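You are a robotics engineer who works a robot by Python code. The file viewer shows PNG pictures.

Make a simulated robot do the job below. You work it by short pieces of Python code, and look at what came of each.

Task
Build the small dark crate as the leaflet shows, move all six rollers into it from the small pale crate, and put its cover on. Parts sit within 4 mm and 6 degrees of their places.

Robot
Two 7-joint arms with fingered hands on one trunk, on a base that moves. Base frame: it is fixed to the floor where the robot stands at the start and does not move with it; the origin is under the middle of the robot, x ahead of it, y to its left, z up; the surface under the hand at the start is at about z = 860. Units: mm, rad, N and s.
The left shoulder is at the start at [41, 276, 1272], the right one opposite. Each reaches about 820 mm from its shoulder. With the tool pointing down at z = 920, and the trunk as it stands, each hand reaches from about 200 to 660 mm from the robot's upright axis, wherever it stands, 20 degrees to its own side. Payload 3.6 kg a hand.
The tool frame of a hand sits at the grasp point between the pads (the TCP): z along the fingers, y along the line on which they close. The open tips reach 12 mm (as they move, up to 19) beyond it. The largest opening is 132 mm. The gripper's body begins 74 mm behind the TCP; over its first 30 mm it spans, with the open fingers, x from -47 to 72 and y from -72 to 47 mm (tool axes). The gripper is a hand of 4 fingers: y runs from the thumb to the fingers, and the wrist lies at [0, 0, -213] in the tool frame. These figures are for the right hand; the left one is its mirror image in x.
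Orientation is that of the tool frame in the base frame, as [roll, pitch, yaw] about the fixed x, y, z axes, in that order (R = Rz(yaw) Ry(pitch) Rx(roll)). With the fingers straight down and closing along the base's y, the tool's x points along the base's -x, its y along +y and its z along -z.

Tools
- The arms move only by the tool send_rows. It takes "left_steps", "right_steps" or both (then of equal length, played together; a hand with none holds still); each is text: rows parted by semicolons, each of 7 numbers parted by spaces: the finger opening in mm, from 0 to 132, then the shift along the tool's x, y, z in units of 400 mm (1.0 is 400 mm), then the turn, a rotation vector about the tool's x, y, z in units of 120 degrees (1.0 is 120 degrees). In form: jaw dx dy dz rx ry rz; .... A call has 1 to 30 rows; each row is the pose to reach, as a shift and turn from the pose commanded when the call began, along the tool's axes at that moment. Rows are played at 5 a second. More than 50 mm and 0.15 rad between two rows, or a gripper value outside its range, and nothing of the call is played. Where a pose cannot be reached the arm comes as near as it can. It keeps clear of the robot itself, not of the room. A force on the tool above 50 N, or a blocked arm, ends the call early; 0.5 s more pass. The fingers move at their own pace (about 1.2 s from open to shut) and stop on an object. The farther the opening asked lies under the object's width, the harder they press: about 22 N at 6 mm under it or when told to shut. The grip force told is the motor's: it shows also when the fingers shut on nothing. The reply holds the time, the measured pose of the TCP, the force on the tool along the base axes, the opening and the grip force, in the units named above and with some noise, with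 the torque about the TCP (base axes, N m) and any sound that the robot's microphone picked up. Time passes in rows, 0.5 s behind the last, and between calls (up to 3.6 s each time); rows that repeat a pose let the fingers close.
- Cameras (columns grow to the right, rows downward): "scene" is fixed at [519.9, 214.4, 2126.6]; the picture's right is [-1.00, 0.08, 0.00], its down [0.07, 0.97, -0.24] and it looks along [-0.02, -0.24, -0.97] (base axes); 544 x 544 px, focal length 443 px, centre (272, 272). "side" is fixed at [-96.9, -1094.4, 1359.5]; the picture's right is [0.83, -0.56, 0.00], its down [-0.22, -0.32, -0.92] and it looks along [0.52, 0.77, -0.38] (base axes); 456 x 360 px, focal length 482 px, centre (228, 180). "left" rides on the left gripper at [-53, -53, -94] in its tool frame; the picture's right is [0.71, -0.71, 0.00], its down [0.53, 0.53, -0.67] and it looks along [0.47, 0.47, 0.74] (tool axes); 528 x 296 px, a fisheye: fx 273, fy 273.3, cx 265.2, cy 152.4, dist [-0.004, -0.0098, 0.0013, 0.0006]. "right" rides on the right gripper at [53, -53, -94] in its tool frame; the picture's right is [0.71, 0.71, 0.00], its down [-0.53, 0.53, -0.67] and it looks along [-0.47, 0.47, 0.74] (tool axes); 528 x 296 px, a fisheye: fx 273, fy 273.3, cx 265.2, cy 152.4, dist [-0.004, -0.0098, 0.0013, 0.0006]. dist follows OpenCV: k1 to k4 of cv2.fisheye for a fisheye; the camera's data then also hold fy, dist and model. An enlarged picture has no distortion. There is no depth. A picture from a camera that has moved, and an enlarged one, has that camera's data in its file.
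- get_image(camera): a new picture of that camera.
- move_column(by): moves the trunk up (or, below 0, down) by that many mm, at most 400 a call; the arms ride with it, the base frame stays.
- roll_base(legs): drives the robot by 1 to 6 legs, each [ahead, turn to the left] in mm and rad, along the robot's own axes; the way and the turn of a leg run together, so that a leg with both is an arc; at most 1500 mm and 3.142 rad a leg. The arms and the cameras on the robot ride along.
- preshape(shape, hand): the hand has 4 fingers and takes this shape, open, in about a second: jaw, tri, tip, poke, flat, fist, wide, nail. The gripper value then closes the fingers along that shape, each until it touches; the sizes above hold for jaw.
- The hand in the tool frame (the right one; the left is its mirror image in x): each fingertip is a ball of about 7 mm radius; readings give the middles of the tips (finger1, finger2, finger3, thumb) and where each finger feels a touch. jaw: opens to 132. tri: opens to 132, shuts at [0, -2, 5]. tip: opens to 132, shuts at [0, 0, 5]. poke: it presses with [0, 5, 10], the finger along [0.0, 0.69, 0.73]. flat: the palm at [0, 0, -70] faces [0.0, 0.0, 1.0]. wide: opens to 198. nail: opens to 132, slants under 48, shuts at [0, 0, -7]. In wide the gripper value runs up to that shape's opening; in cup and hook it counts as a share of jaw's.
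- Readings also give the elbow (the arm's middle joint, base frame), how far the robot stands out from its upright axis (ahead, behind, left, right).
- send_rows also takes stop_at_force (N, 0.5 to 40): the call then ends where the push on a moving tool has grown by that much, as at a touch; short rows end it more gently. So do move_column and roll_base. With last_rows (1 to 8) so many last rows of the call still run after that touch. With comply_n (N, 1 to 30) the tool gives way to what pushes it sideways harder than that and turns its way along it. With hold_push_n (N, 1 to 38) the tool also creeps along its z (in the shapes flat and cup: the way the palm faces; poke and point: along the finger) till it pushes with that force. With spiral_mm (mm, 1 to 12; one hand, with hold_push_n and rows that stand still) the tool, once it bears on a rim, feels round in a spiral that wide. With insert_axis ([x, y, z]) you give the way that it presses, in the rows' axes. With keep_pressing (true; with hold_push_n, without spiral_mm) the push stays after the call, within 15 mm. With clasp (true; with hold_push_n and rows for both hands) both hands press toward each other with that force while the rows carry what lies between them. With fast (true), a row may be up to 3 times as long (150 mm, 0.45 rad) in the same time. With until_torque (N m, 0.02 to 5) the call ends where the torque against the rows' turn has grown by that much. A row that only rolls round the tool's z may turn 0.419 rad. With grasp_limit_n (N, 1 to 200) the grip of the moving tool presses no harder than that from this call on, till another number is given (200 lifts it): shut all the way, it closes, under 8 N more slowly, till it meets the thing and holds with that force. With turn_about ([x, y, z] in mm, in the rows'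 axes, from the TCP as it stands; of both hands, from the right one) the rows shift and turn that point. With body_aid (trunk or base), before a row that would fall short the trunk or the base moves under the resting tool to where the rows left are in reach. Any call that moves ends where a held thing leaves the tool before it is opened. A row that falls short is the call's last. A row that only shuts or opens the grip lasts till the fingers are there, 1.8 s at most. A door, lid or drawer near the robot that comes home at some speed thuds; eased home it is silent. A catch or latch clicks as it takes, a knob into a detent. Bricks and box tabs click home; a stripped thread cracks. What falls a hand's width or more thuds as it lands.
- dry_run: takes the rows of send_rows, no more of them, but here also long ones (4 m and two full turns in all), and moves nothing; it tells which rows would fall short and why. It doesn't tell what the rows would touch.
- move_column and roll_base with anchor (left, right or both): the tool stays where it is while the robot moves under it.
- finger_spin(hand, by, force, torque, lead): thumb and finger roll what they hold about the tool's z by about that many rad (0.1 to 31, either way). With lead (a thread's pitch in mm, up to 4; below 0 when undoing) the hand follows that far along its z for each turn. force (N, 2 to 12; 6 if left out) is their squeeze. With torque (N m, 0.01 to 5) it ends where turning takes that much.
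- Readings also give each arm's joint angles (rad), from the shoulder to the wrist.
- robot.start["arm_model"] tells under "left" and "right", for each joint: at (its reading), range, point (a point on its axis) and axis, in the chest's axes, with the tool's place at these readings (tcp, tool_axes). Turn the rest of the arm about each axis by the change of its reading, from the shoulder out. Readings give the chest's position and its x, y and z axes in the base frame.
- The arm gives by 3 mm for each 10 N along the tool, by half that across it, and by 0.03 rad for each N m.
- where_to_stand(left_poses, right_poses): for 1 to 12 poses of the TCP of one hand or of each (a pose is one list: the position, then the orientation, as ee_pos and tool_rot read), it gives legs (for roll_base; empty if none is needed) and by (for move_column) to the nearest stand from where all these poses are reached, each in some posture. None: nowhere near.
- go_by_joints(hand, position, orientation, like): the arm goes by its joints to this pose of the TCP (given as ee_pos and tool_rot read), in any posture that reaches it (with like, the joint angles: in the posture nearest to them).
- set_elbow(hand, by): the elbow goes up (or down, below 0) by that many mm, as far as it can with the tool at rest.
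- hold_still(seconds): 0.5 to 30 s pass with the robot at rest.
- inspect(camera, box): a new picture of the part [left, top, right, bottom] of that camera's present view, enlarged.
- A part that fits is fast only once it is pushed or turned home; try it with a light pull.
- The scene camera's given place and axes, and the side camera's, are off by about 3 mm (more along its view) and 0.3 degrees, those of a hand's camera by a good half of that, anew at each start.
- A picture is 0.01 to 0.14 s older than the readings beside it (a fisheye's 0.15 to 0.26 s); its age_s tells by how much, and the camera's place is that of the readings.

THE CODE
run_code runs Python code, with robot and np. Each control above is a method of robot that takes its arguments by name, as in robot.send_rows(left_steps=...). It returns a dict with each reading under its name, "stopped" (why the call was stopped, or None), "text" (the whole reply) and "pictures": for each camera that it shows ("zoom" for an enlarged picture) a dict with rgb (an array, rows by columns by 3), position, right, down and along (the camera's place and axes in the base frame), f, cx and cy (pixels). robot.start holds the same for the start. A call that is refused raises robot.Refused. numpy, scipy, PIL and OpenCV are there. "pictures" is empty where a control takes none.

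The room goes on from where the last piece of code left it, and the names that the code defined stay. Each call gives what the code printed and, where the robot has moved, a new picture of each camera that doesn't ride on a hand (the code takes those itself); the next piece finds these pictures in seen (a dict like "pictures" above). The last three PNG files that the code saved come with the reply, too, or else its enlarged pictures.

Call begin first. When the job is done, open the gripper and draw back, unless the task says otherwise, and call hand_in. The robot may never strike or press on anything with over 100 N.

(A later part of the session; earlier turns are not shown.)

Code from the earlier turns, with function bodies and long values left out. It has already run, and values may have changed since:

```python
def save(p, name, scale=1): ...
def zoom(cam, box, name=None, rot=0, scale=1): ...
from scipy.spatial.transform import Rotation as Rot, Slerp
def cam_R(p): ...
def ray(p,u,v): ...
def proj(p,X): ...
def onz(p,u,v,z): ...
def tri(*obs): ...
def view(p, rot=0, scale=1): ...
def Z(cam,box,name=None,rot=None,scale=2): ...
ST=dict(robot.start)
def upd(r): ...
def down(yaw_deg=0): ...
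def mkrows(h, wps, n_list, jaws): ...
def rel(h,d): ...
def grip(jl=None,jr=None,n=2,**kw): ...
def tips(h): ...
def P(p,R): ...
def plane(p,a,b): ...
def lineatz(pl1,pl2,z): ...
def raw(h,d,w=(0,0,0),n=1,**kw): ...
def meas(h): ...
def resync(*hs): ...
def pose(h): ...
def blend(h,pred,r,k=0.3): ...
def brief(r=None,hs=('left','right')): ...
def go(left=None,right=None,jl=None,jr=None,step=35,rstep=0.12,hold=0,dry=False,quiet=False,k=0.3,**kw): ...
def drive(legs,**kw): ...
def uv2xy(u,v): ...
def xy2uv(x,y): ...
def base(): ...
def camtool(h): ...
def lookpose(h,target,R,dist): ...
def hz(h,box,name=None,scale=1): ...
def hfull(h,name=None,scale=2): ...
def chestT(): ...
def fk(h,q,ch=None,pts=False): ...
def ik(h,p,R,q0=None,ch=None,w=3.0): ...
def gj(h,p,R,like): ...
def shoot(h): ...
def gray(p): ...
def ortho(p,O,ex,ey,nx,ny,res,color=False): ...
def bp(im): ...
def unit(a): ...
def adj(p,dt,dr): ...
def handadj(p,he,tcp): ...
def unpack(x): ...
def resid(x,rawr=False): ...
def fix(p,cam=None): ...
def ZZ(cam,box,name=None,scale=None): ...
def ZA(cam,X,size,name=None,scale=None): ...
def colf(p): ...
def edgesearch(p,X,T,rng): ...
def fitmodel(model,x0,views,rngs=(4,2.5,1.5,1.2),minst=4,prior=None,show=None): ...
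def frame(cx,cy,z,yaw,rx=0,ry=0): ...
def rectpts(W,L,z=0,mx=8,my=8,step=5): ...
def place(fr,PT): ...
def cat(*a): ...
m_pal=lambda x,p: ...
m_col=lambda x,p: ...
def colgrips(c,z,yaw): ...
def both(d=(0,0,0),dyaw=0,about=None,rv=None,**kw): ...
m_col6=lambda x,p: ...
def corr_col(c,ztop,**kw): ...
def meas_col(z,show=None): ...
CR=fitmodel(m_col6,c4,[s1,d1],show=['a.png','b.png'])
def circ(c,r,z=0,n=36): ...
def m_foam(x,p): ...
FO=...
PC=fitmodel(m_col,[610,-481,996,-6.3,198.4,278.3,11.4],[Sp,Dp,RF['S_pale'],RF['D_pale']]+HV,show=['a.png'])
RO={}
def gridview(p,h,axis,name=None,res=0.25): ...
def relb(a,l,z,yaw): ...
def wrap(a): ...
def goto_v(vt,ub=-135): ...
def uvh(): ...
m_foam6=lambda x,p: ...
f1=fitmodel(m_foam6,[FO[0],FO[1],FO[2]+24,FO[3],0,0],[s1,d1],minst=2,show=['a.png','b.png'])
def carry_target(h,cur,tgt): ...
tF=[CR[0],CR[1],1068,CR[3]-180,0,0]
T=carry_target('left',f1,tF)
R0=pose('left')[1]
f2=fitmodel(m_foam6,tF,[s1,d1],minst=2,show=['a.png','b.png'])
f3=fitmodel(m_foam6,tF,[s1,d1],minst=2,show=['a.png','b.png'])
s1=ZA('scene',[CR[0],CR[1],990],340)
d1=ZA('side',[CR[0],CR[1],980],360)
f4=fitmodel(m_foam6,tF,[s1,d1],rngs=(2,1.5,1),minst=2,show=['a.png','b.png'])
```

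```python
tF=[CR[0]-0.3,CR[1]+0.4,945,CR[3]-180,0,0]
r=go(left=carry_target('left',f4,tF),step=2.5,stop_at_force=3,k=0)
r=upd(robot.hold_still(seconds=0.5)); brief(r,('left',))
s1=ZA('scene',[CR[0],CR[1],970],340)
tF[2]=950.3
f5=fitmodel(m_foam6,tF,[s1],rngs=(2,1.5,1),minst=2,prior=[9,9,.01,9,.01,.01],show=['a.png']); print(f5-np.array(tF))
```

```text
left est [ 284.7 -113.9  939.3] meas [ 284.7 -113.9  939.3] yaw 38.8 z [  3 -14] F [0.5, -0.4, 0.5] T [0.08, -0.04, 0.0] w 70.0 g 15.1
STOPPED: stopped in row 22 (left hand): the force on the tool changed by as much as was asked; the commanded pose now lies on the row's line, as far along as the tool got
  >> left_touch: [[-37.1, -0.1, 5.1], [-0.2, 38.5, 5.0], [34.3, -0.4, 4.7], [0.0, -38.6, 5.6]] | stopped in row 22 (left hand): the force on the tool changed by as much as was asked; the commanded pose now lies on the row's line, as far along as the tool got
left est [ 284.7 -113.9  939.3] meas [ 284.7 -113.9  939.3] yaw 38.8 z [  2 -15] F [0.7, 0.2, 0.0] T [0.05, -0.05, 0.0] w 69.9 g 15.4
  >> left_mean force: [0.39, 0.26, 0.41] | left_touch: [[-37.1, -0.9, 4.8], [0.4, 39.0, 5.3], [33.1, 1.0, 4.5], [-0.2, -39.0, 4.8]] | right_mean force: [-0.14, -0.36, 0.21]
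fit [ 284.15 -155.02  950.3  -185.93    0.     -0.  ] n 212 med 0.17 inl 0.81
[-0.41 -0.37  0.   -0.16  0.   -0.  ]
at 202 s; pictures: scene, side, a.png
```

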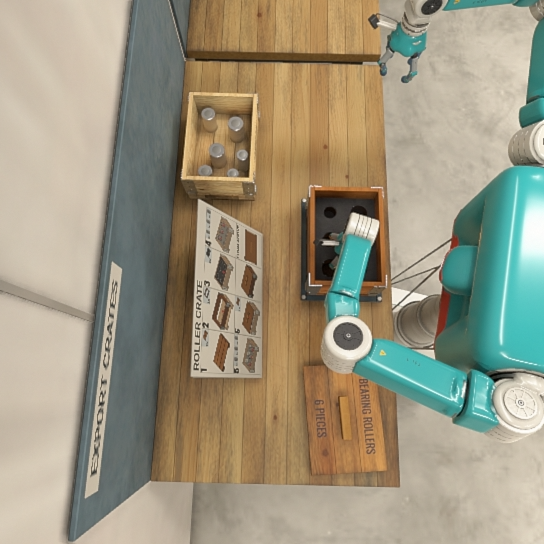

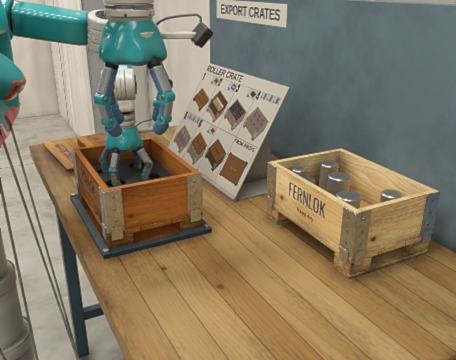

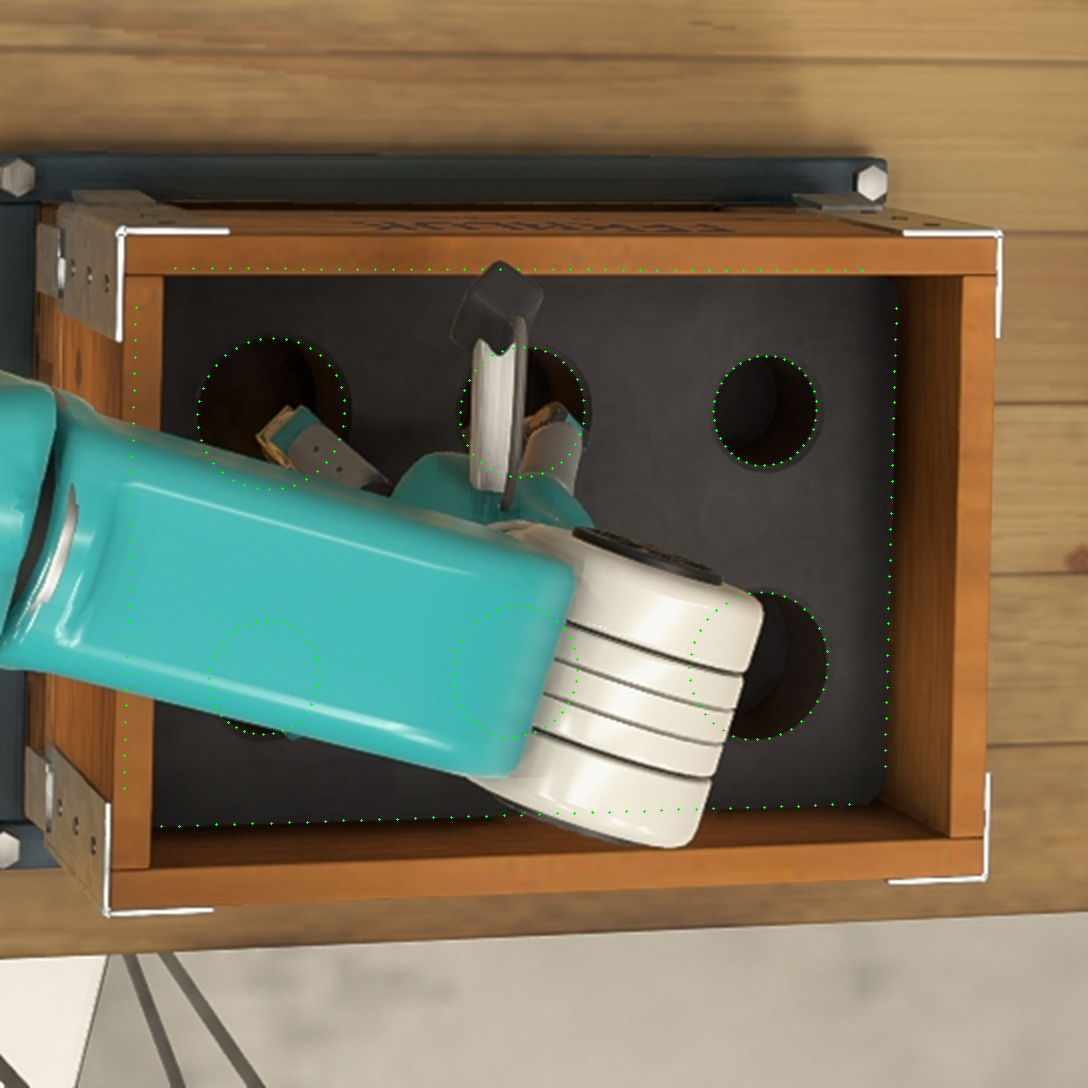

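```python
grip(jl=90,n=4)
r=go(left=rel('left',(0,0,30)),step=6,stop_at_force=3)
go(left=rel('left',(0,0,100)),step=25)
go(left=([340,200,1190],down(60)),jl=60)
go(right=relb(330,-330,1190,135))
s1=ZA('scene',[CR[0],CR[1],970],340); d1=ZA('side',[CR[0],CR[1],970],340)
m_holes=lambda x,p: (lambda W,L,px,py,r1,r2,r3: place(frame(*x),cat(circ((px,py),r3),circ((px,0),r2),circ((px,-py),r1),circ((-px,py),r1),circ((-px,0),r2),circ((-px,-py),r3))))(*FO[4:11])
FI=fitmodel(m_holes,f5,[s1],rngs=(1.5,1,1),minst=2,prior=[9,9,.01,9,.01,.01],show=['a.png'])
CR=fitmodel(m_col6,CR,[s1,d1],rngs=(2,1.5,1),show=[None,'b.png'])
```

```text
left est [ 284.7 -113.9  939.3] meas [ 285.  -112.6  938.4] yaw 38.8 z [  1 -17] F [-0.1, -0.4, 0.0] T [0.0, -0.01, 0.01] w 87.8 g 0.1
  >> left_mean force: [0.28, -0.34, 0.37] | right_mean force: [0.12, -0.06, -0.1]
left est [ 284.46 -113.81  968.79] meas [ 283.9 -113.6  967.6] yaw 38.8 z [  1 -17] F [0.3, 0.1, 0.9] T [0.02, -0.04, 0.0] w 87.8 g 0.1
left est [ 285.22 -113.66 1068.7 ] meas [ 287.  -113.3 1068.5] yaw 38.8 z [  1 -17] F [-0.4, 0.1, -0.2] T [0.0, -0.03, -0.03] w 88.8 g 0.1
left est [ 340.42  200.12 1189.22] meas [ 341.4  200.4 1187.4] yaw 60.0 z [-3  3] F [0.5, -0.8, 0.6] T [0.03, 0.01, 0.01] w 60.3 g 0.0
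right est [ 165.11 -366.64 1190.24] meas [ 163.6 -364.8 1190.8] yaw 115.8 z [ 0 -7] F [1.4, 1.1, 0.4] T [0.0, 0.03, 0.0] w 59.4 g 0.0
fit [ 284.23 -154.74  950.3  -185.97    0.     -0.  ] n 222 med 0.05 inl 1.00
fit [ 284.83 -155.12  996.19   -5.79    0.02    0.03] n 554 med 0.10 inl 0.99
at 211 s; pictures: scene, side, a.png, b.png
```

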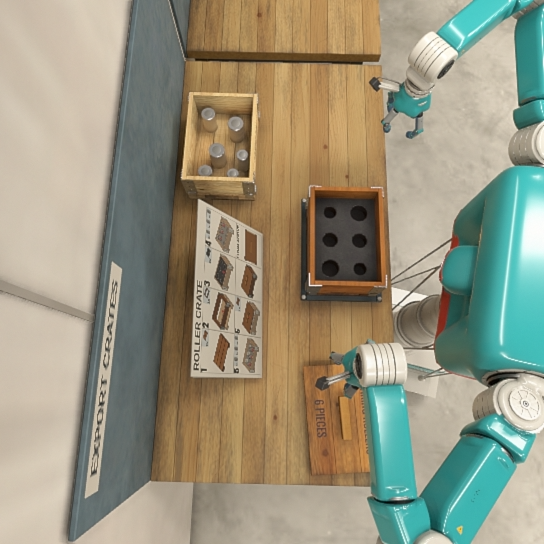

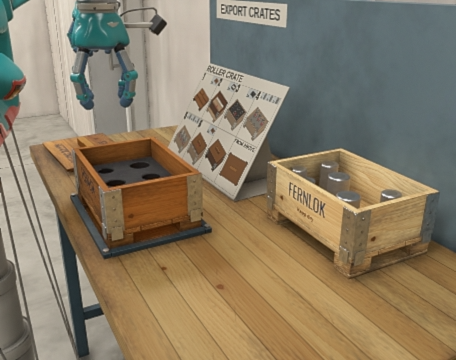

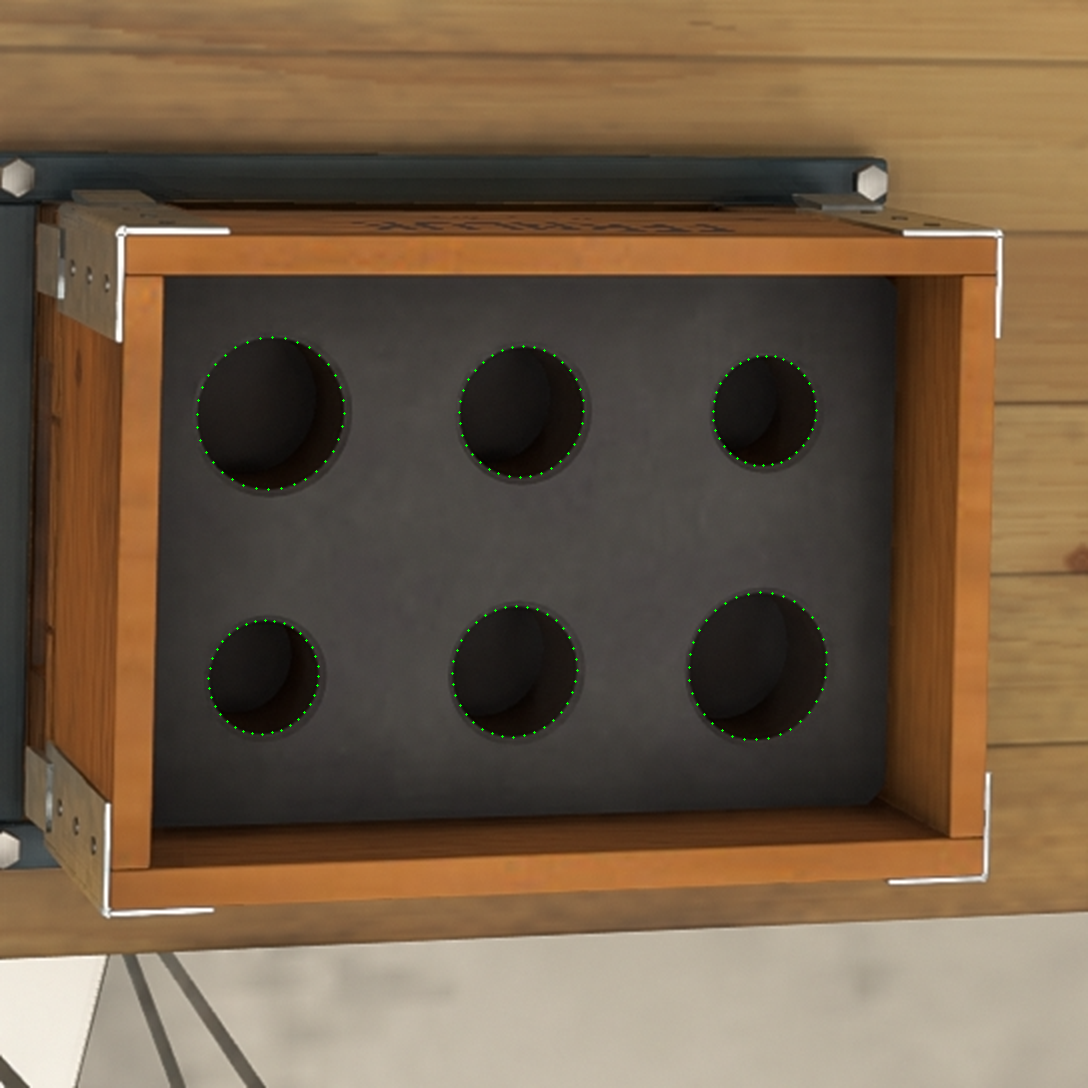

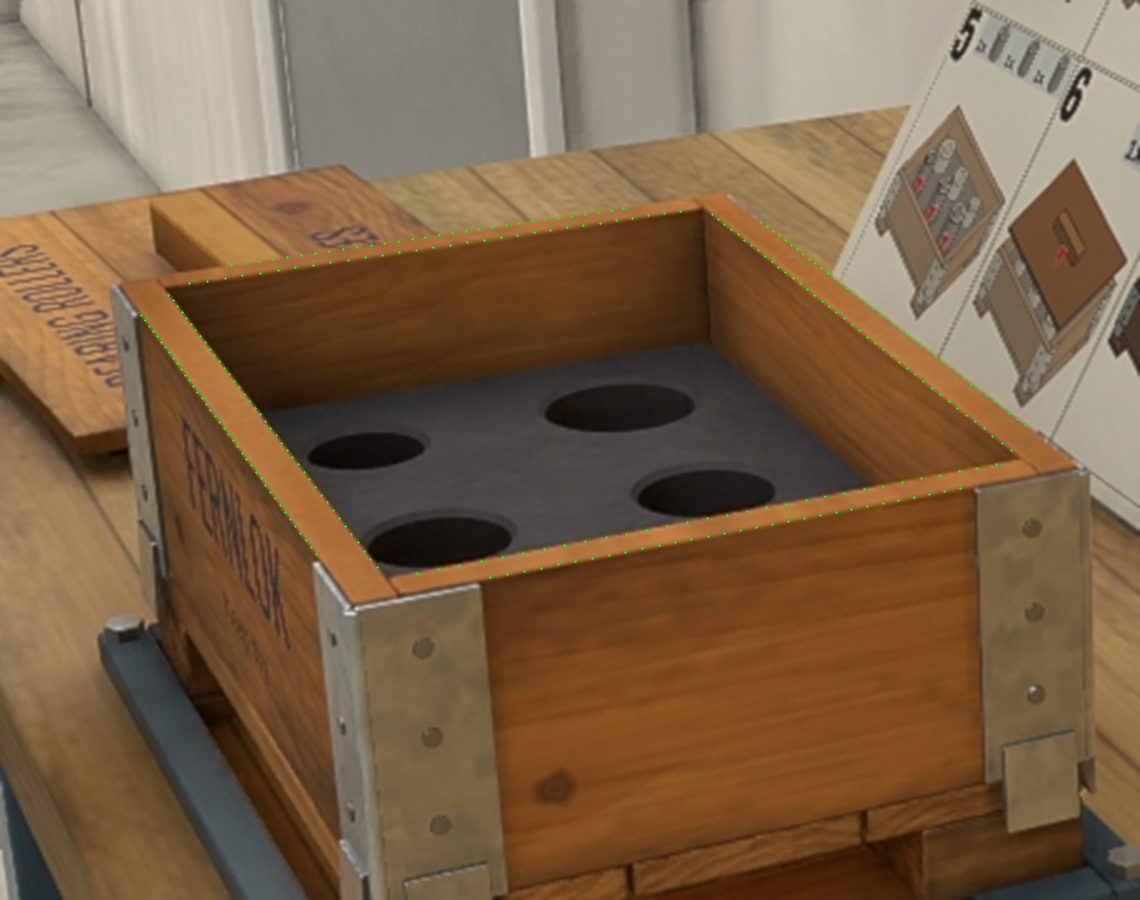

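```python
go(left=relb(320,240,1200,70),right=relb(330,-240,1200,135),quiet=True)
def qd(legs):
    r=upd(robot.roll_base(legs=[[float(a),float(b)] for a,b in legs])); resync()
    if r['stopped']: print('STOPPED',r['stopped']); raise SystemExit
    return uvh()
u,v,h=qd([[-200,0]])
u,v,h=qd([[0,-np.pi/2-h]])
u,v,h=qd([[v+330,0]])
u,v,h=qd([[0,np.radians(50)-h]])
print('would end at v',v+(-65-u)*np.tan(h))
```

```text
u,v,head -239 88 -12.1
u,v,head -182 84 -89.5
u,v,head -182 -320 -88.9
u,v,head -117 -377 47.9
would end at v -319.7682087090411
at 228 s; pictures: scene, side
```

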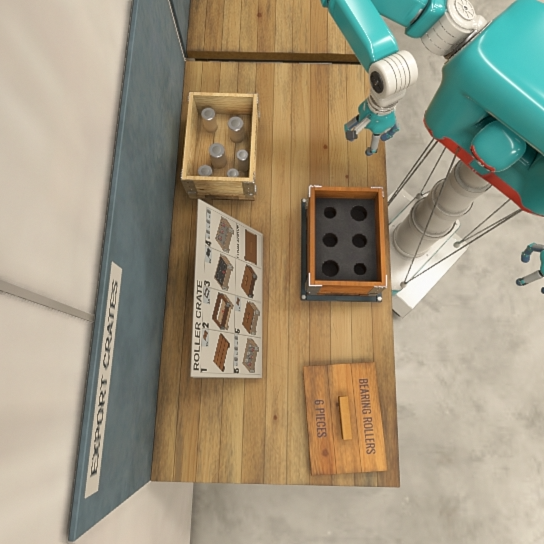

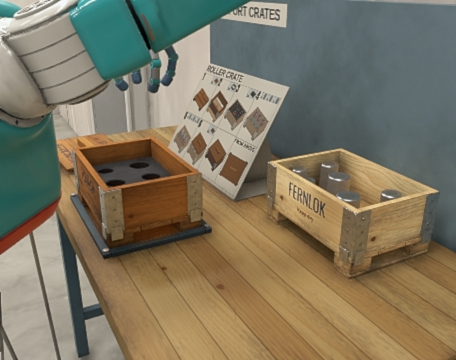

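```python
u,v,h=qd([[72,0]])
frI=frame(FI[0],FI[1],FI[2],FI[3]+180); px,py=FO[6],FO[7]
HO={n:frI[0]+frI[1].apply([a*px,b*py,0]) for n,(a,b) in dict(fl=(1,1),fm=(1,0),fr=(1,-1),nl=(-1,1),nm=(-1,0),nr=(-1,-1)).items()}
print(HO)
for yaw in (129,219):
  for n in RO:
    p=np.r_[RO[n][:2],972]; q,e=ik('right',p,down(yaw)); q2,e2=ik('right',p+[0,0,130],down(yaw)); print(n,yaw,q,round(e,1),q2,round(e2,1))
for yaw in (129,219,309):
  for n in HO:
    p=np.r_[HO[n][:2],976]; q,e=ik('right',p,down(yaw)); print(n,yaw,q,round(e,1))
seqs=[]
for n in ['FL','FR']: seqs+=[(np.r_[RO[n][:2],1100],down(129)),(np.r_[RO[n][:2],970],down(129)),(np.r_[RO[n][:2],1100],down(129))]
go(right=seqs,step=200,rstep=0.6,dry=True)
seqs=[]
for n in ['fl','nl','nr']: seqs+=[(np.r_[HO[n][:2],1100],down(219)),(np.r_[HO[n][:2],970],down(219)),(np.r_[HO[n][:2],1100],down(219))]
go(right=seqs,step=200,rstep=0.6,dry=True)
```

```text
u,v,head -70 -317 47.9
{'fl': array([333.27, -77.84, 950.3 ]), 'fm': array([ 324.79, -158.98,  950.3 ]), 'fr': array([ 316.3 , -240.12,  950.3 ]), 'nl': array([252.16, -69.36, 950.3 ]), 'nm': array([ 243.68, -150.5 ,  950.3 ]), 'nr': array([ 235.19, -231.64,  950.3 ])}
FL 129 [ 1.19  1.12 -1.45  0.82 -1.34  1.29 -0.06] 0.0 [ 1.48  1.24 -1.59  0.89 -1.25  1.48 -0.04] 0.0
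FM 129 [ 1.07  1.39 -1.39  1.19 -1.37  1.22  0.04] 0.0 [ 1.41  1.51 -1.53  1.24 -1.29  1.44  0.03] 0.0
FR 129 [ 0.9   1.51 -1.3   1.04 -1.27  1.21 -0.28] 0.0 [ 1.25  1.65 -1.44  1.09 -1.26  1.46 -0.27] 0.0
NL 129 [ 1.16  1.32 -1.43  1.37 -1.44  1.22  0.3 ] 0.0 [ 1.49  1.43 -1.56  1.41 -1.31  1.43  0.29] 0.0
NM 129 [ 1.01  1.51 -1.34  1.59 -1.48  1.18  0.33] 0.0 [ 1.37  1.64 -1.44  1.64 -1.33  1.42  0.3 ] 0.0
NR 129 [ 0.75  1.67 -1.17  1.55 -1.39  1.13  0.07] 0.0 [ 1.04  1.82 -1.19  1.59 -1.29  1.41  0.05] 0.0
FL 219 [ 1.19  1.12 -1.44  0.82 -1.34  1.29 -1.63] 0.0 [ 1.48  1.24 -1.59  0.89 -1.26  1.48 -1.61] 0.0
FM 219 [ 1.06  1.39 -1.38  1.19 -1.38  1.23 -1.53] 0.0 [ 1.4   1.51 -1.52  1.24 -1.29  1.45 -1.54] 0.0
FR 219 [ 0.88  1.5  -1.27  1.04 -1.28  1.22 -1.85] 0.0 [ 1.24  1.65 -1.42  1.09 -1.26  1.46 -1.84] 0.0
NL 219 [ 1.15  1.32 -1.43  1.37 -1.44  1.22 -1.27] 0.0 [ 1.49  1.43 -1.55  1.41 -1.31  1.43 -1.28] 0.0
NM 219 [ 1.01  1.51 -1.34  1.59 -1.48  1.18 -1.24] 0.0 [ 1.37  1.64 -1.44  1.64 -1.33  1.42 -1.27] 0.0
NR 219 [ 0.74  1.67 -1.16  1.55 -1.39  1.13 -1.5 ] 0.0 [ 1.04  1.82 -1.19  1.59 -1.29  1.41 -1.52] 0.0
fl 129 [ 1.52  0.62 -1.62  1.49 -1.49  1.22  1.18] 0.0
fm 129 [ 1.46  0.85 -1.61  1.85 -1.6   1.21  1.32] 0.0
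fr 129 [ 1.36  1.08 -1.57  2.14 -1.71  1.23  1.38] 0.0
nl 129 [ 1.57  0.52 -1.65  1.62 -1.52  1.2   1.43] 0.0
nm 129 [ 1.52  0.72 -1.65  1.97 -1.65  1.2   1.6 ] 0.0
nr 129 [ 1.43  0.91 -1.63  2.28 -1.78  1.24  1.71] 0.0
fl 219 [ 1.52  0.62 -1.62  1.49 -1.49  1.22 -0.39] 0.0
fm 219 [ 1.46  0.85 -1.61  1.85 -1.6   1.21 -0.25] 0.0
fr 219 [ 1.36  1.08 -1.58  2.14 -1.71  1.23 -0.19] 0.0
nl 219 [ 1.57  0.52 -1.65  1.62 -1.52  1.2  -0.14] 0.0
nm 219 [ 1.53  0.72 -1.65  1.97 -1.65  1.2   0.03] 0.0
nr 219 [ 1.44  0.91 -1.65  2.28 -1.78  1.23  0.14] 0.0
fl 309 [ 1.51  0.62 -1.61  1.49 -1.5   1.23 -1.96] 0.0
fm 309 [ 1.46  0.85 -1.62  1.85 -1.6   1.21 -1.83] 0.0
fr 309 [ 1.37  1.08 -1.59  2.14 -1.71  1.22 -1.76] 0.0
nl 309 [ 1.57  0.52 -1.64  1.62 -1.52  1.2  -1.72] 0.0
nm 309 [ 1.53  0.72 -1.65  1.97 -1.64  1.19 -1.55] 0.0
nr 309 [ 1.45  0.91 -1.65  2.28 -1.78  1.22 -1.43] 0.0
every row is in reach
right fingertips at the last pose, as now bent (base frame): [[668.0, -587.0, 1094.0], [617.0, -582.0, 1094.0], [623.0, -531.0, 1094.0], [674.0, -537.0, 1094.0]]
every row is in reach
right fingertips at the last pose, as now bent (base frame): [[266.0, -205.0, 1094.0], [261.0, -257.0, 1094.0], [210.0, -250.0, 1094.0], [215.0, -200.0, 1094.0]]
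at 229 s; pictures: scene, side
```

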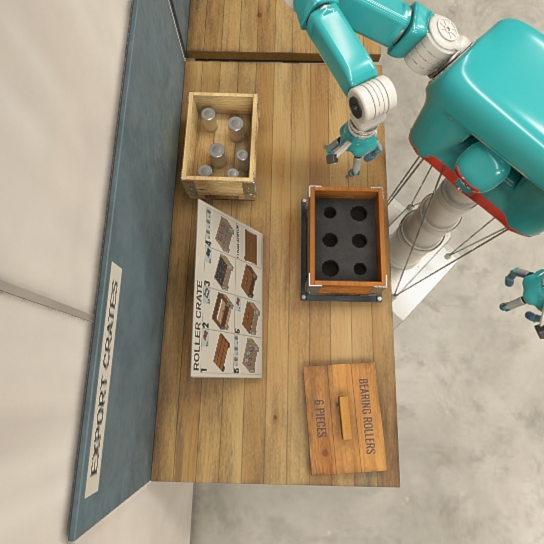

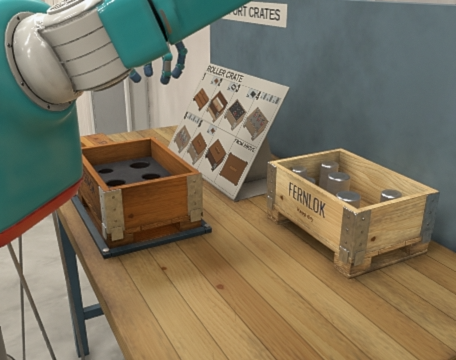

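```python
H='right'; YP=PC[3]+135; YD=FI[3]+180+225
RAD=dict(FL=19,FM=22,FR=19,NL=16,NM=16,NR=22); RIN={16:9.33,19:10.92,22:12.6}
def zoomat(h,X,size,name=None,scale=2):
    p0,R0=meas(h); c,a=camtool(h); cp=p0+R0.apply(c); s=-1 if h=='left' else 1
    rt=unit([0.71,0.71*s,0]); dn=np.cross(a,rt)
    cam=dict(position=cp,right=R0.apply(rt),down=R0.apply(dn),along=R0.apply(a),f=273.,fy=273.3,cx=265.2,cy=152.4,dist=[-0.004,-0.0098,0.0013,0.0006])
    u,v=proj(cam,X)[0]; r=size/2*273/np.linalg.norm(np.array(X)-cp)
    return fix(hz(h,[int(max(u-r,0)),int(max(v-r,0)),int(min(u+r,528)),int(min(v+r,296))],name,scale))
def to_est(h,p,X):
    pm,Rm=p['tcpm']; pe,Re=pose(h); return pe+Re.apply(Rm.inv().apply(np.array(X)-pm))
def see_roller(xy,r,z=980.8,name='a.png'):
    robot.hold_still(seconds=0.5)
    p=zoomat(H,[xy[0],xy[1],z],110)
    m=lambda x,p: circ(x[:2],RIN[r],x[2],48)
    x=fitmodel(m,[xy[0],xy[1],z],[p],rngs=(4,3,1.5),minst=1.5,prior=[20,20,.05])
    m=lambda x,p: cat(circ(x[:2],r-0.55,x[2],48),circ(x[:2],RIN[r],x[2],48))
    x=fitmodel(m,x,[p],rngs=(1.2,0.9),minst=1.5,prior=[20,20,.1],show=[name])
    X=to_est(H,p,x); print('roller at',X,'vs',np.array(xy[:2])); return X
def hover(xy,yaw,w,z=1020):
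    p,R=pose(H); wp=[]
    if p[2]<1090: wp.append(([p[0],p[1],1090],R))
    if p[1]>-300 and xy[1]<-300: wp.append(([430,-330,1100],down(yaw)))
    wp.append(([xy[0],xy[1],1080],down(yaw)))
    go(right=wp,jr=w,quiet=True,step=40,rstep=0.14); return go(right=([xy[0],xy[1],z],down(yaw)),step=20,hold=1)
go(right=([430,-400,1150],down(YP)),quiet=True)
hover(RO['FM'],YP,56)
X=see_roller(RO['FM'],22)
hfull(H,'b.png')
```

```text
right est [ 624.67 -442.48 1019.94] meas [ 626.1 -440.3 1019.8] yaw 128.5 z [5 0] F [-0.5, -0.6, 0.1] T [-0.03, 0.02, 0.01] w 53.8 g 0.0
fit [ 624.88 -444.43  980.8 ] n 47 med 0.05 inl 0.91
fit [ 624.78 -444.46  980.8 ] n 95 med 0.04 inl 0.96
roller at [ 623.23 -446.63  980.95] vs [ 624.06 -443.42]
at 234 s; pictures: scene, side, a.png, b.png
```

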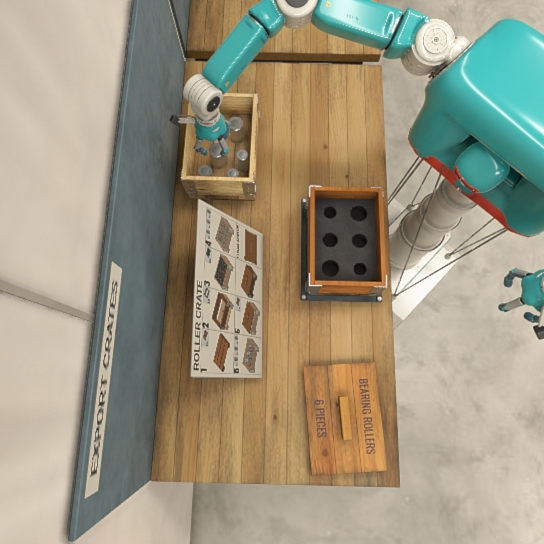

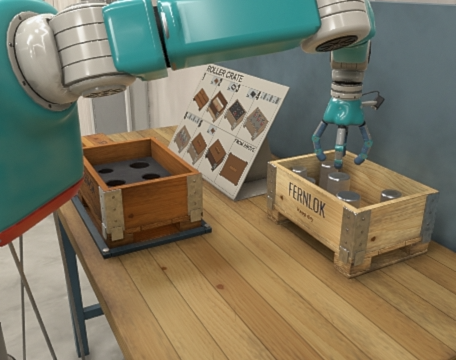

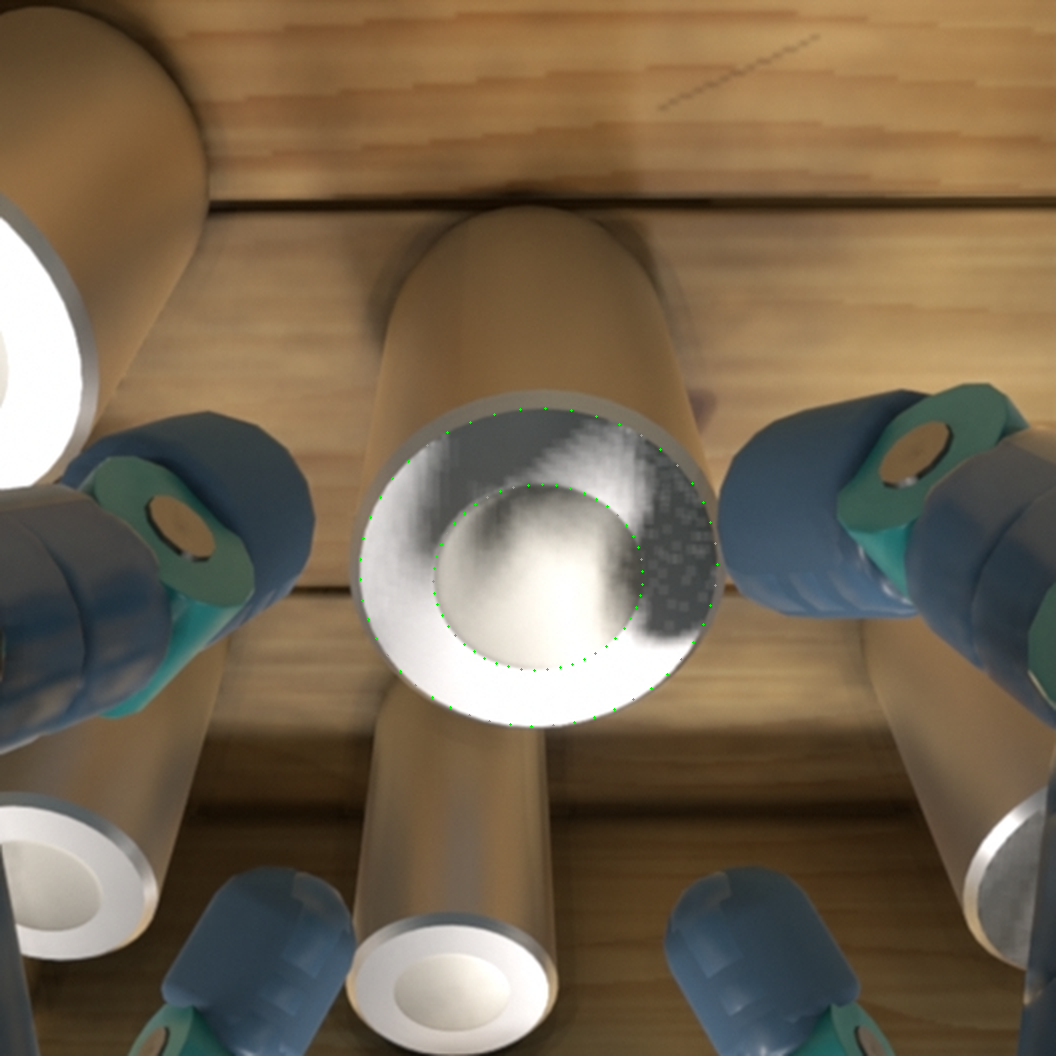

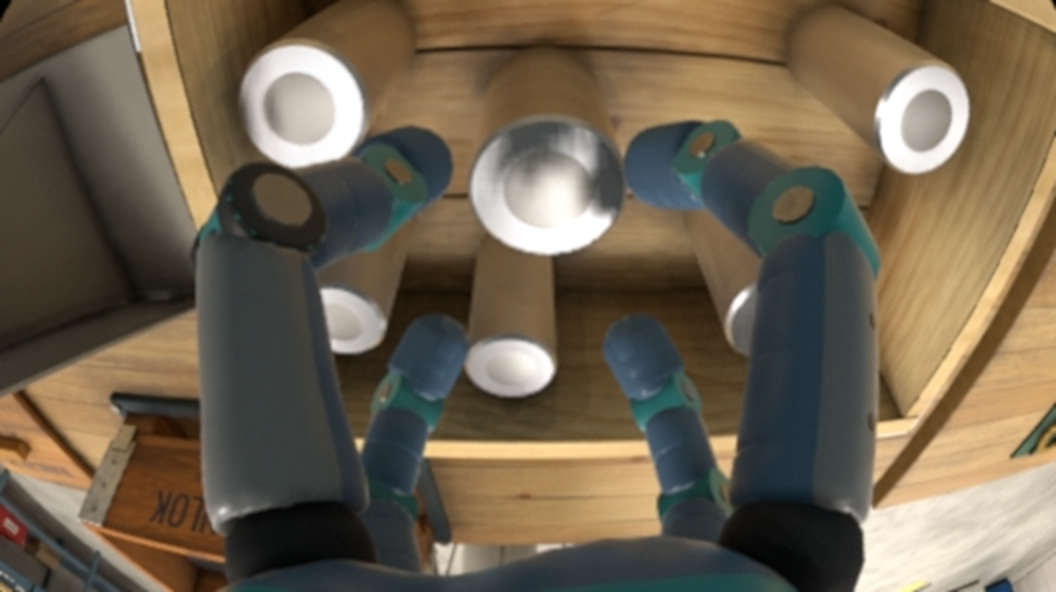

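```python
def pick(X,r,depth=11,w=None,off=(0,0),lift=15):
    R=pose(H)[1]; x,y=X[0]+off[0],X[1]+off[1]
    go(right=([x,y,X[2]+22],R),jr=w,step=10,quiet=True,k=0)
    rr=go(right=([x,y,X[2]-depth+4],R),step=4,stop_at_force=3,k=0)
    if rr['stopped']: return False
    rr=grip(jr=2*r-14,n=5,grasp_limit_n=200); print(rr['right_fingertips'])
    rr=go(right=rel(H,(0,0,lift)),step=4,hold=3,k=0)
    return not rr['stopped']
ok=pick(X,22,depth=12)
hfull(H,'a.png'); ZA('side',meas(H)[0],200,'b.png')
```

```text
right est [ 623.23 -446.63  972.95] meas [ 626.7 -445.5  974.5] yaw 128.4 z [5 0] F [0.1, 0.0, -0.5] T [-0.02, 0.0, 0.0] w 53.8 g 0.0
right est [ 623.23 -446.63  972.95] meas [ 624.6 -445.3  972.8] yaw 128.5 z [3 1] F [1.1, 1.3, -1.5] T [0.01, -0.02, 0.0] w 42.1 g 21.9
  >> left_mean force: [0.14, 0.09, -0.04] | right_mean force: [0.33, 1.13, 0.14] | right_touch: [[21.7, -0.5, 3.5], [-0.3, 22.2, 3.9], [-23.3, 0.5, 4.6], [-0.5, -23.4, 5.4]]
[[24.7, 0.1, 4.7], [0.0, 25.6, 3.6], [-27.1, 0.7, 5.4], [0.4, -26.3, 5.3]]
right est [ 623.23 -446.63  987.95] meas [ 625.2 -446.5  987.4] yaw 128.4 z [3 1] F [0.2, 0.3, -10.0] T [0.02, -0.01, -0.03] w 42.1 g 22.4
  >> left_mean force: [-0.14, 0.08, -0.12] | right_mean force: [-0.14, 0.0, -9.4] | right_touch: [[21.0, 0.1, 4.6], [0.1, 21.5, 4.3], [-23.9, -0.5, 4.4], [-0.7, -22.9, 5.2]]
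at 242 s; pictures: scene, side, a.png, b.png
```

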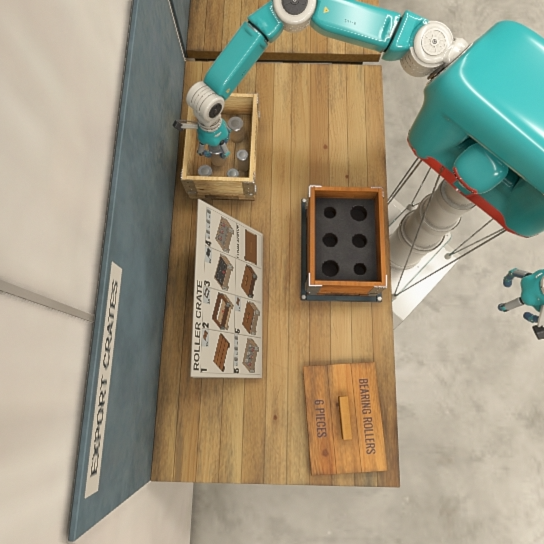

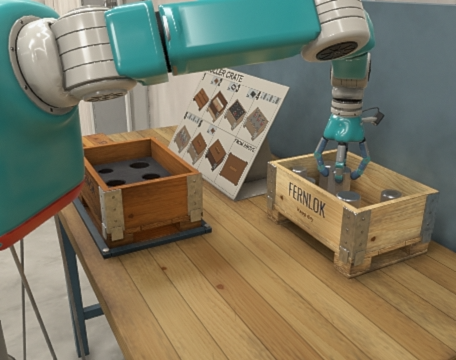

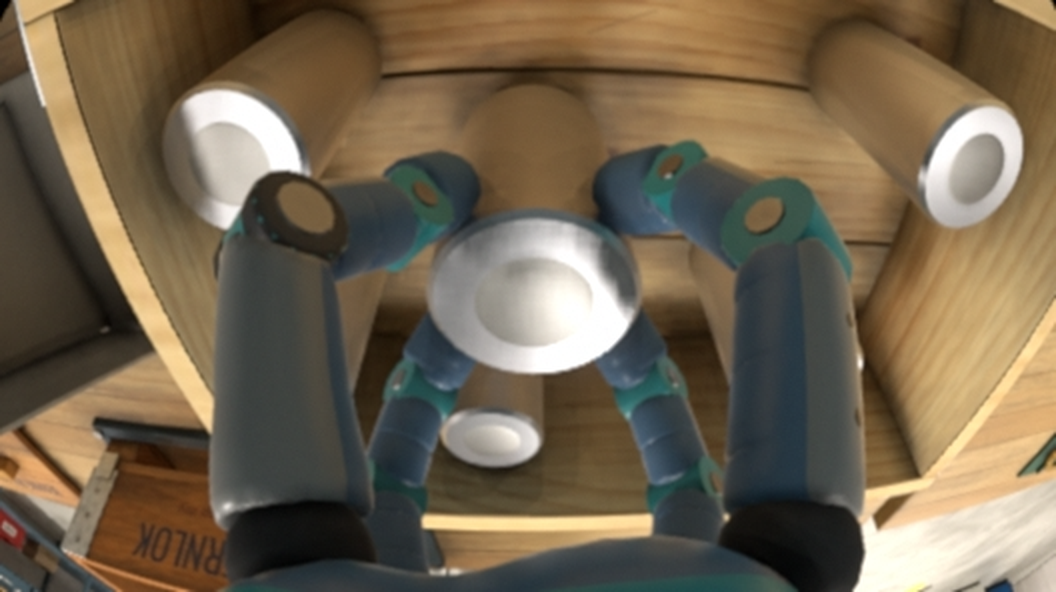

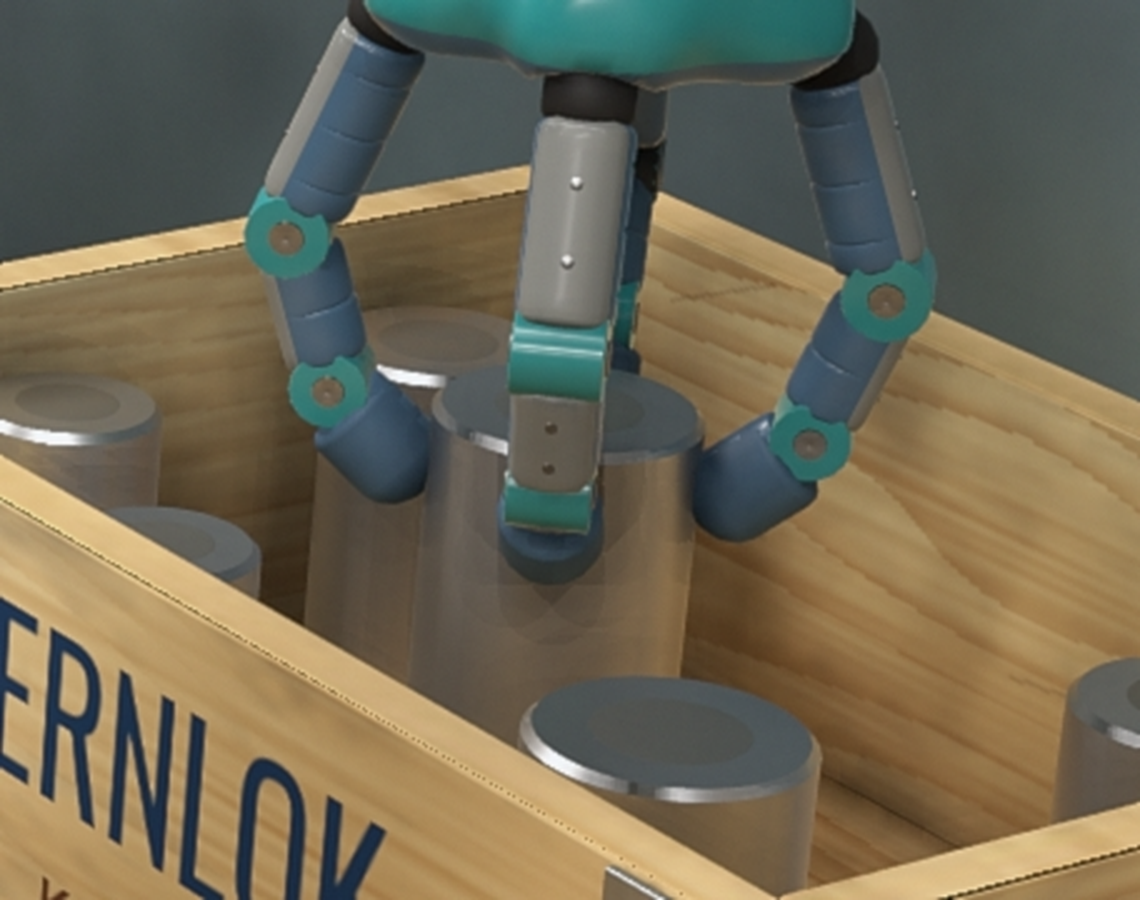

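```python
HR=dict(fl=23.5,fm=20.54,fr=17.55,nl=17.55,nm=20.54,nr=23.5)
def carry(hn,yaw=None):
    yaw=YD if yaw is None else yaw
    p,R=pose(H); c=HO[hn]
    go(right=([p[0],p[1],1092],R),step=15,quiet=True,k=0)
    go(right=[([440,-340,1092],Slerp([0,1],Rot.concatenate([R,down(yaw)]))(0.5)),([c[0],c[1],1092],down(yaw))],step=22,quiet=True)
    return go(right=([c[0],c[1],1075],down(yaw)),step=8,hold=3)
def see_hole(hn,name='a.png'):
    c=HO[hn]; r=HR[hn]
    p=zoomat(H,c,130)
    m=lambda x,p: cat(circ(x[:2],r,x[2],60),circ(x[:2],r+x[3],x[2]+x[4],60))
    best=None
    for dx in(-2,0,2):
        for dy in(-2,0,2):
            import io,contextlib
            with contextlib.redirect_stdout(io.StringIO()):
                x=fitmodel(m,[c[0]+dx,c[1]+dy,c[2],1.6,1.3],[p],rngs=(1.5,.7,.6),minst=1.0,prior=[20,20,.02,.02,.02])
            Xs,Ts=m(x,p); mm,n,st,ok,sc=edgesearch(p,Xs,Ts,0.6); res=abs(((proj(p,Xs)-mm)*n).sum(1)/sc)
            score=np.sum(ok&(st>1)&(res<0.25))
            if best is None or score>best[0]: best=(score,x)
    x=fitmodel(m,best[1],[p],rngs=(.6,),minst=1.0,prior=[20,20,.05,.3,.3],show=[name])
    X=to_est(H,p,x[:3]); print('score',best[0],'hole at',X,'vs',c); return X
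def see_held(r,name='b.png',ztop=-8):
    p0,R0=meas(H); p=zoomat(H,p0+R0.apply([0,0,15]),100)
    def m(x,p):
        fr=frame(x[0],x[1],x[2],0,x[3],x[4]); cp=fr[1].inv().apply(p['position']-fr[0]); d=np.hypot(*cp[:2]); a0=np.arctan2(cp[1],cp[0]); b=np.arccos(r/d)
        zs=np.linspace(-70,-30,14); out=[circ((0,0),r-0.55,0,48),circ((0,0),RIN[r],0,48)]
        for s in(-1,1): out.append((np.c_[np.full(14,r*np.cos(a0+s*b)),np.full(14,r*np.sin(a0+s*b)),zs],np.tile([0,0,1.],(14,1))))
        a=a0+np.linspace(-b,b,24)*.9
        out.append((np.c_[r*np.cos(a),r*np.sin(a),np.full(24,-73.3)],np.c_[-np.sin(a),np.cos(a),np.zeros(24)]))
        return place(fr,cat(*out))
    t=p0+R0.apply([0,0,ztop])
    x=fitmodel(m,[*t,0,0],[p],rngs=(2.5,1.5,1,.7),minst=1.5,prior=[9,9,3,5,5],show=[name])
    fr=frame(x[0],x[1],x[2],0,x[3],x[4]); top=to_est(H,p,fr[0]); bot=to_est(H,p,fr[0]+fr[1].apply([0,0,-74.3]))
    print('held top',top-pose(H)[0],'bottom',bot-pose(H)[0]); return top,bot
r=carry('fl')
hx=see_hole('fl'); top,bot=see_held(22)
```

```text
right est [ 333.52  -77.32 1074.88] meas [ 334.1  -76.1 1074.6] yaw -141.1 z [-2  3] F [-0.1, -0.2, -9.8] T [0.01, -0.03, -0.02] w 42.5 g 22.2
  >> left_mean force: [-0.07, 0.14, -0.07] | right_mean force: [-0.01, -0.06, -9.44] | right_touch: [[21.8, 0.1, 3.8], [0.3, 23.4, 3.8], [-22.8, -0.4, 3.8], [-0.1, -23.0, 4.8]]
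fit [332.23 -75.85 950.3    1.95   1.39] n 90 med 0.06 inl 0.97
score 73 hole at [331.85 -77.32 950.58] vs [333.27 -77.84 950.3 ]
fit [ 333.27  -75.51 1083.42    0.63    0.28] n 133 med 0.07 inl 0.95
held top [-0.85  0.61  8.81] bottom [ -1.09   1.29 -65.48]
at 251 s; pictures: scene, side, a.png, b.png
```

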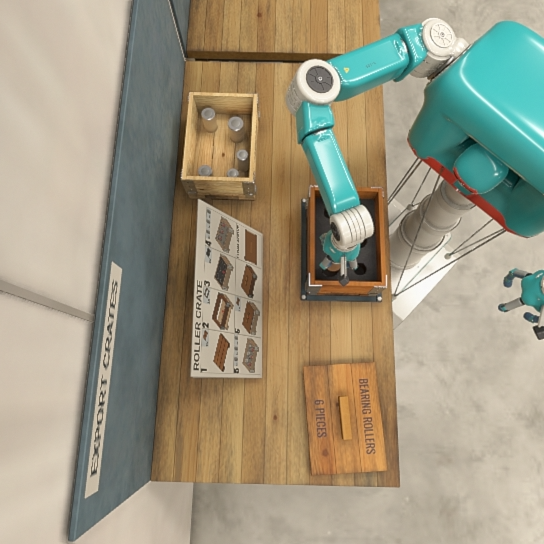

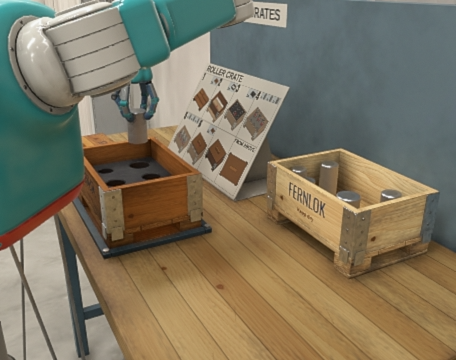

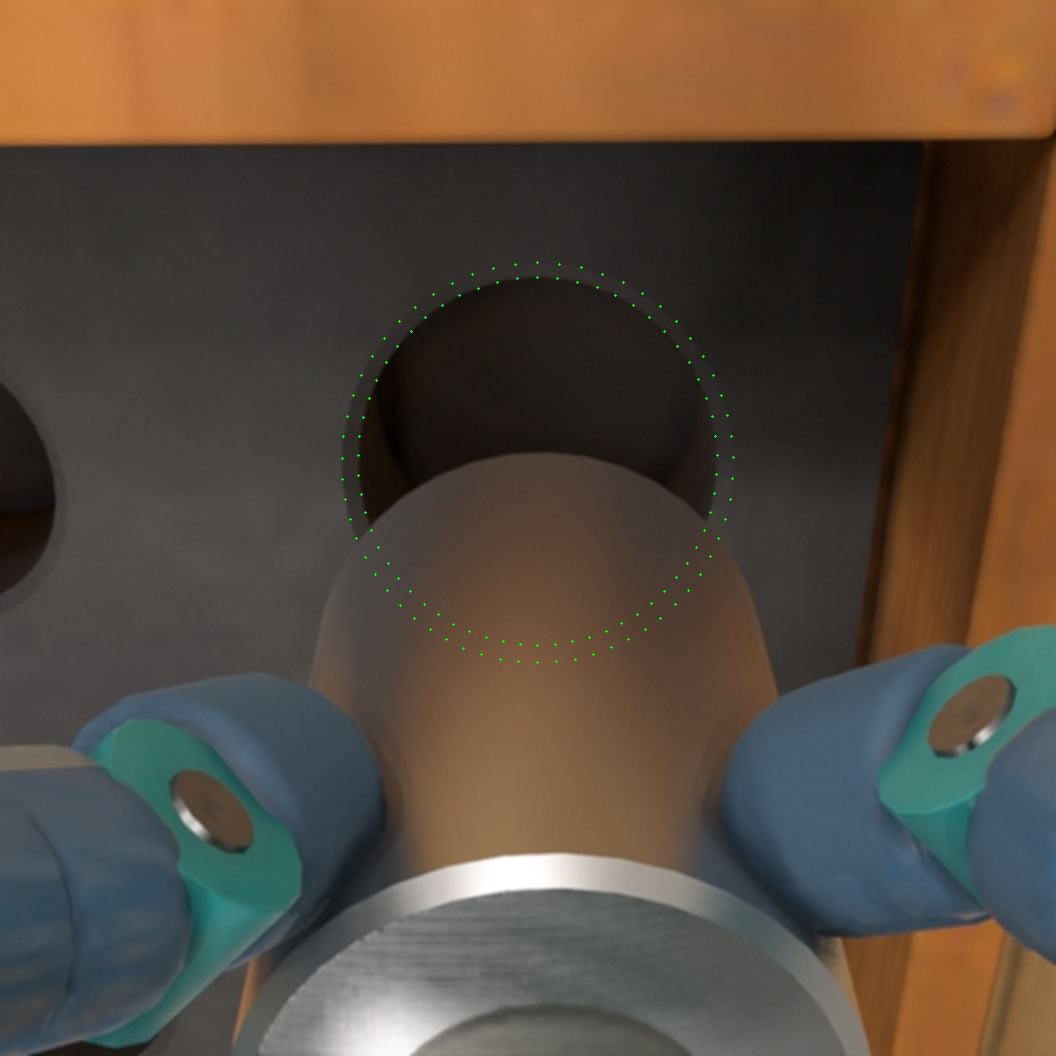

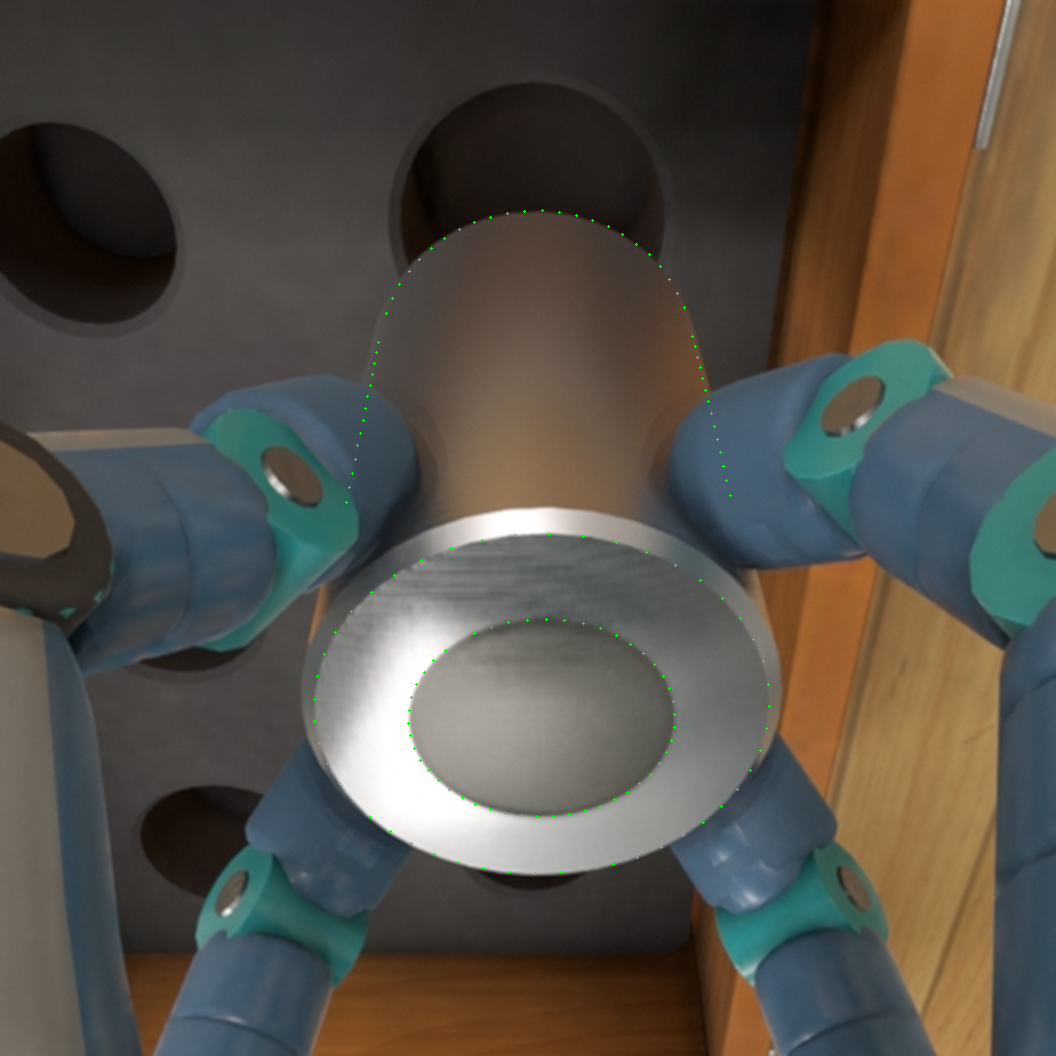

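```python
def insert(hx,top,bot):
    p,R=pose(H); o=(0.35*top+0.65*bot)-p; x,y=hx[0]-o[0],hx[1]-o[1]; dz=p[2]-bot[2]
    go(right=([x,y,p[2]-5],R),step=5,quiet=True,k=0)
    r=go(right=([x,y,951.6+8+dz],R),step=8,hold=1,k=0,quiet=True)
    r=go(right=([x,y,903+dz],R),step=2.5,stop_at_force=5,k=0)
    r=upd(robot.hold_still(seconds=0.5)); print('mean F',r.get('right_mean force'),'bottom z',meas(H)[0][2]-dz)
    return meas(H)[0][2]-dz
zb=insert(hx,top,bot)
hfull(H,'a.png'); ZA('side',meas(H)[0],260,'b.png')
```

```text
right est [334.  -79.3 978.4] meas [334.  -79.3 978.4] yaw -141.1 z [-1 -5] F [-0.3, -0.6, -5.5] T [0.05, -0.04, -0.03] w 42.5 g 22.0
STOPPED: stopped in row 21 (right hand): the force on the tool changed by as much as was asked; the commanded pose now lies on the row's line, as far along as the tool got
  >> right_touch: [[20.9, -0.6, 3.7], [0.9, 22.7, 4.5], [-23.5, 0.4, 4.4], [0.6, -23.1, 5.0]] | stopped in row 21 (right hand): the force on the tool changed by as much as was asked; the commanded pose now lies on the row's line, as far along as the tool got
mean F [-0.04, 0.12, -5.72] bottom z 912.9163444272464
at 260 s; pictures: scene, side, a.png, b.png
```

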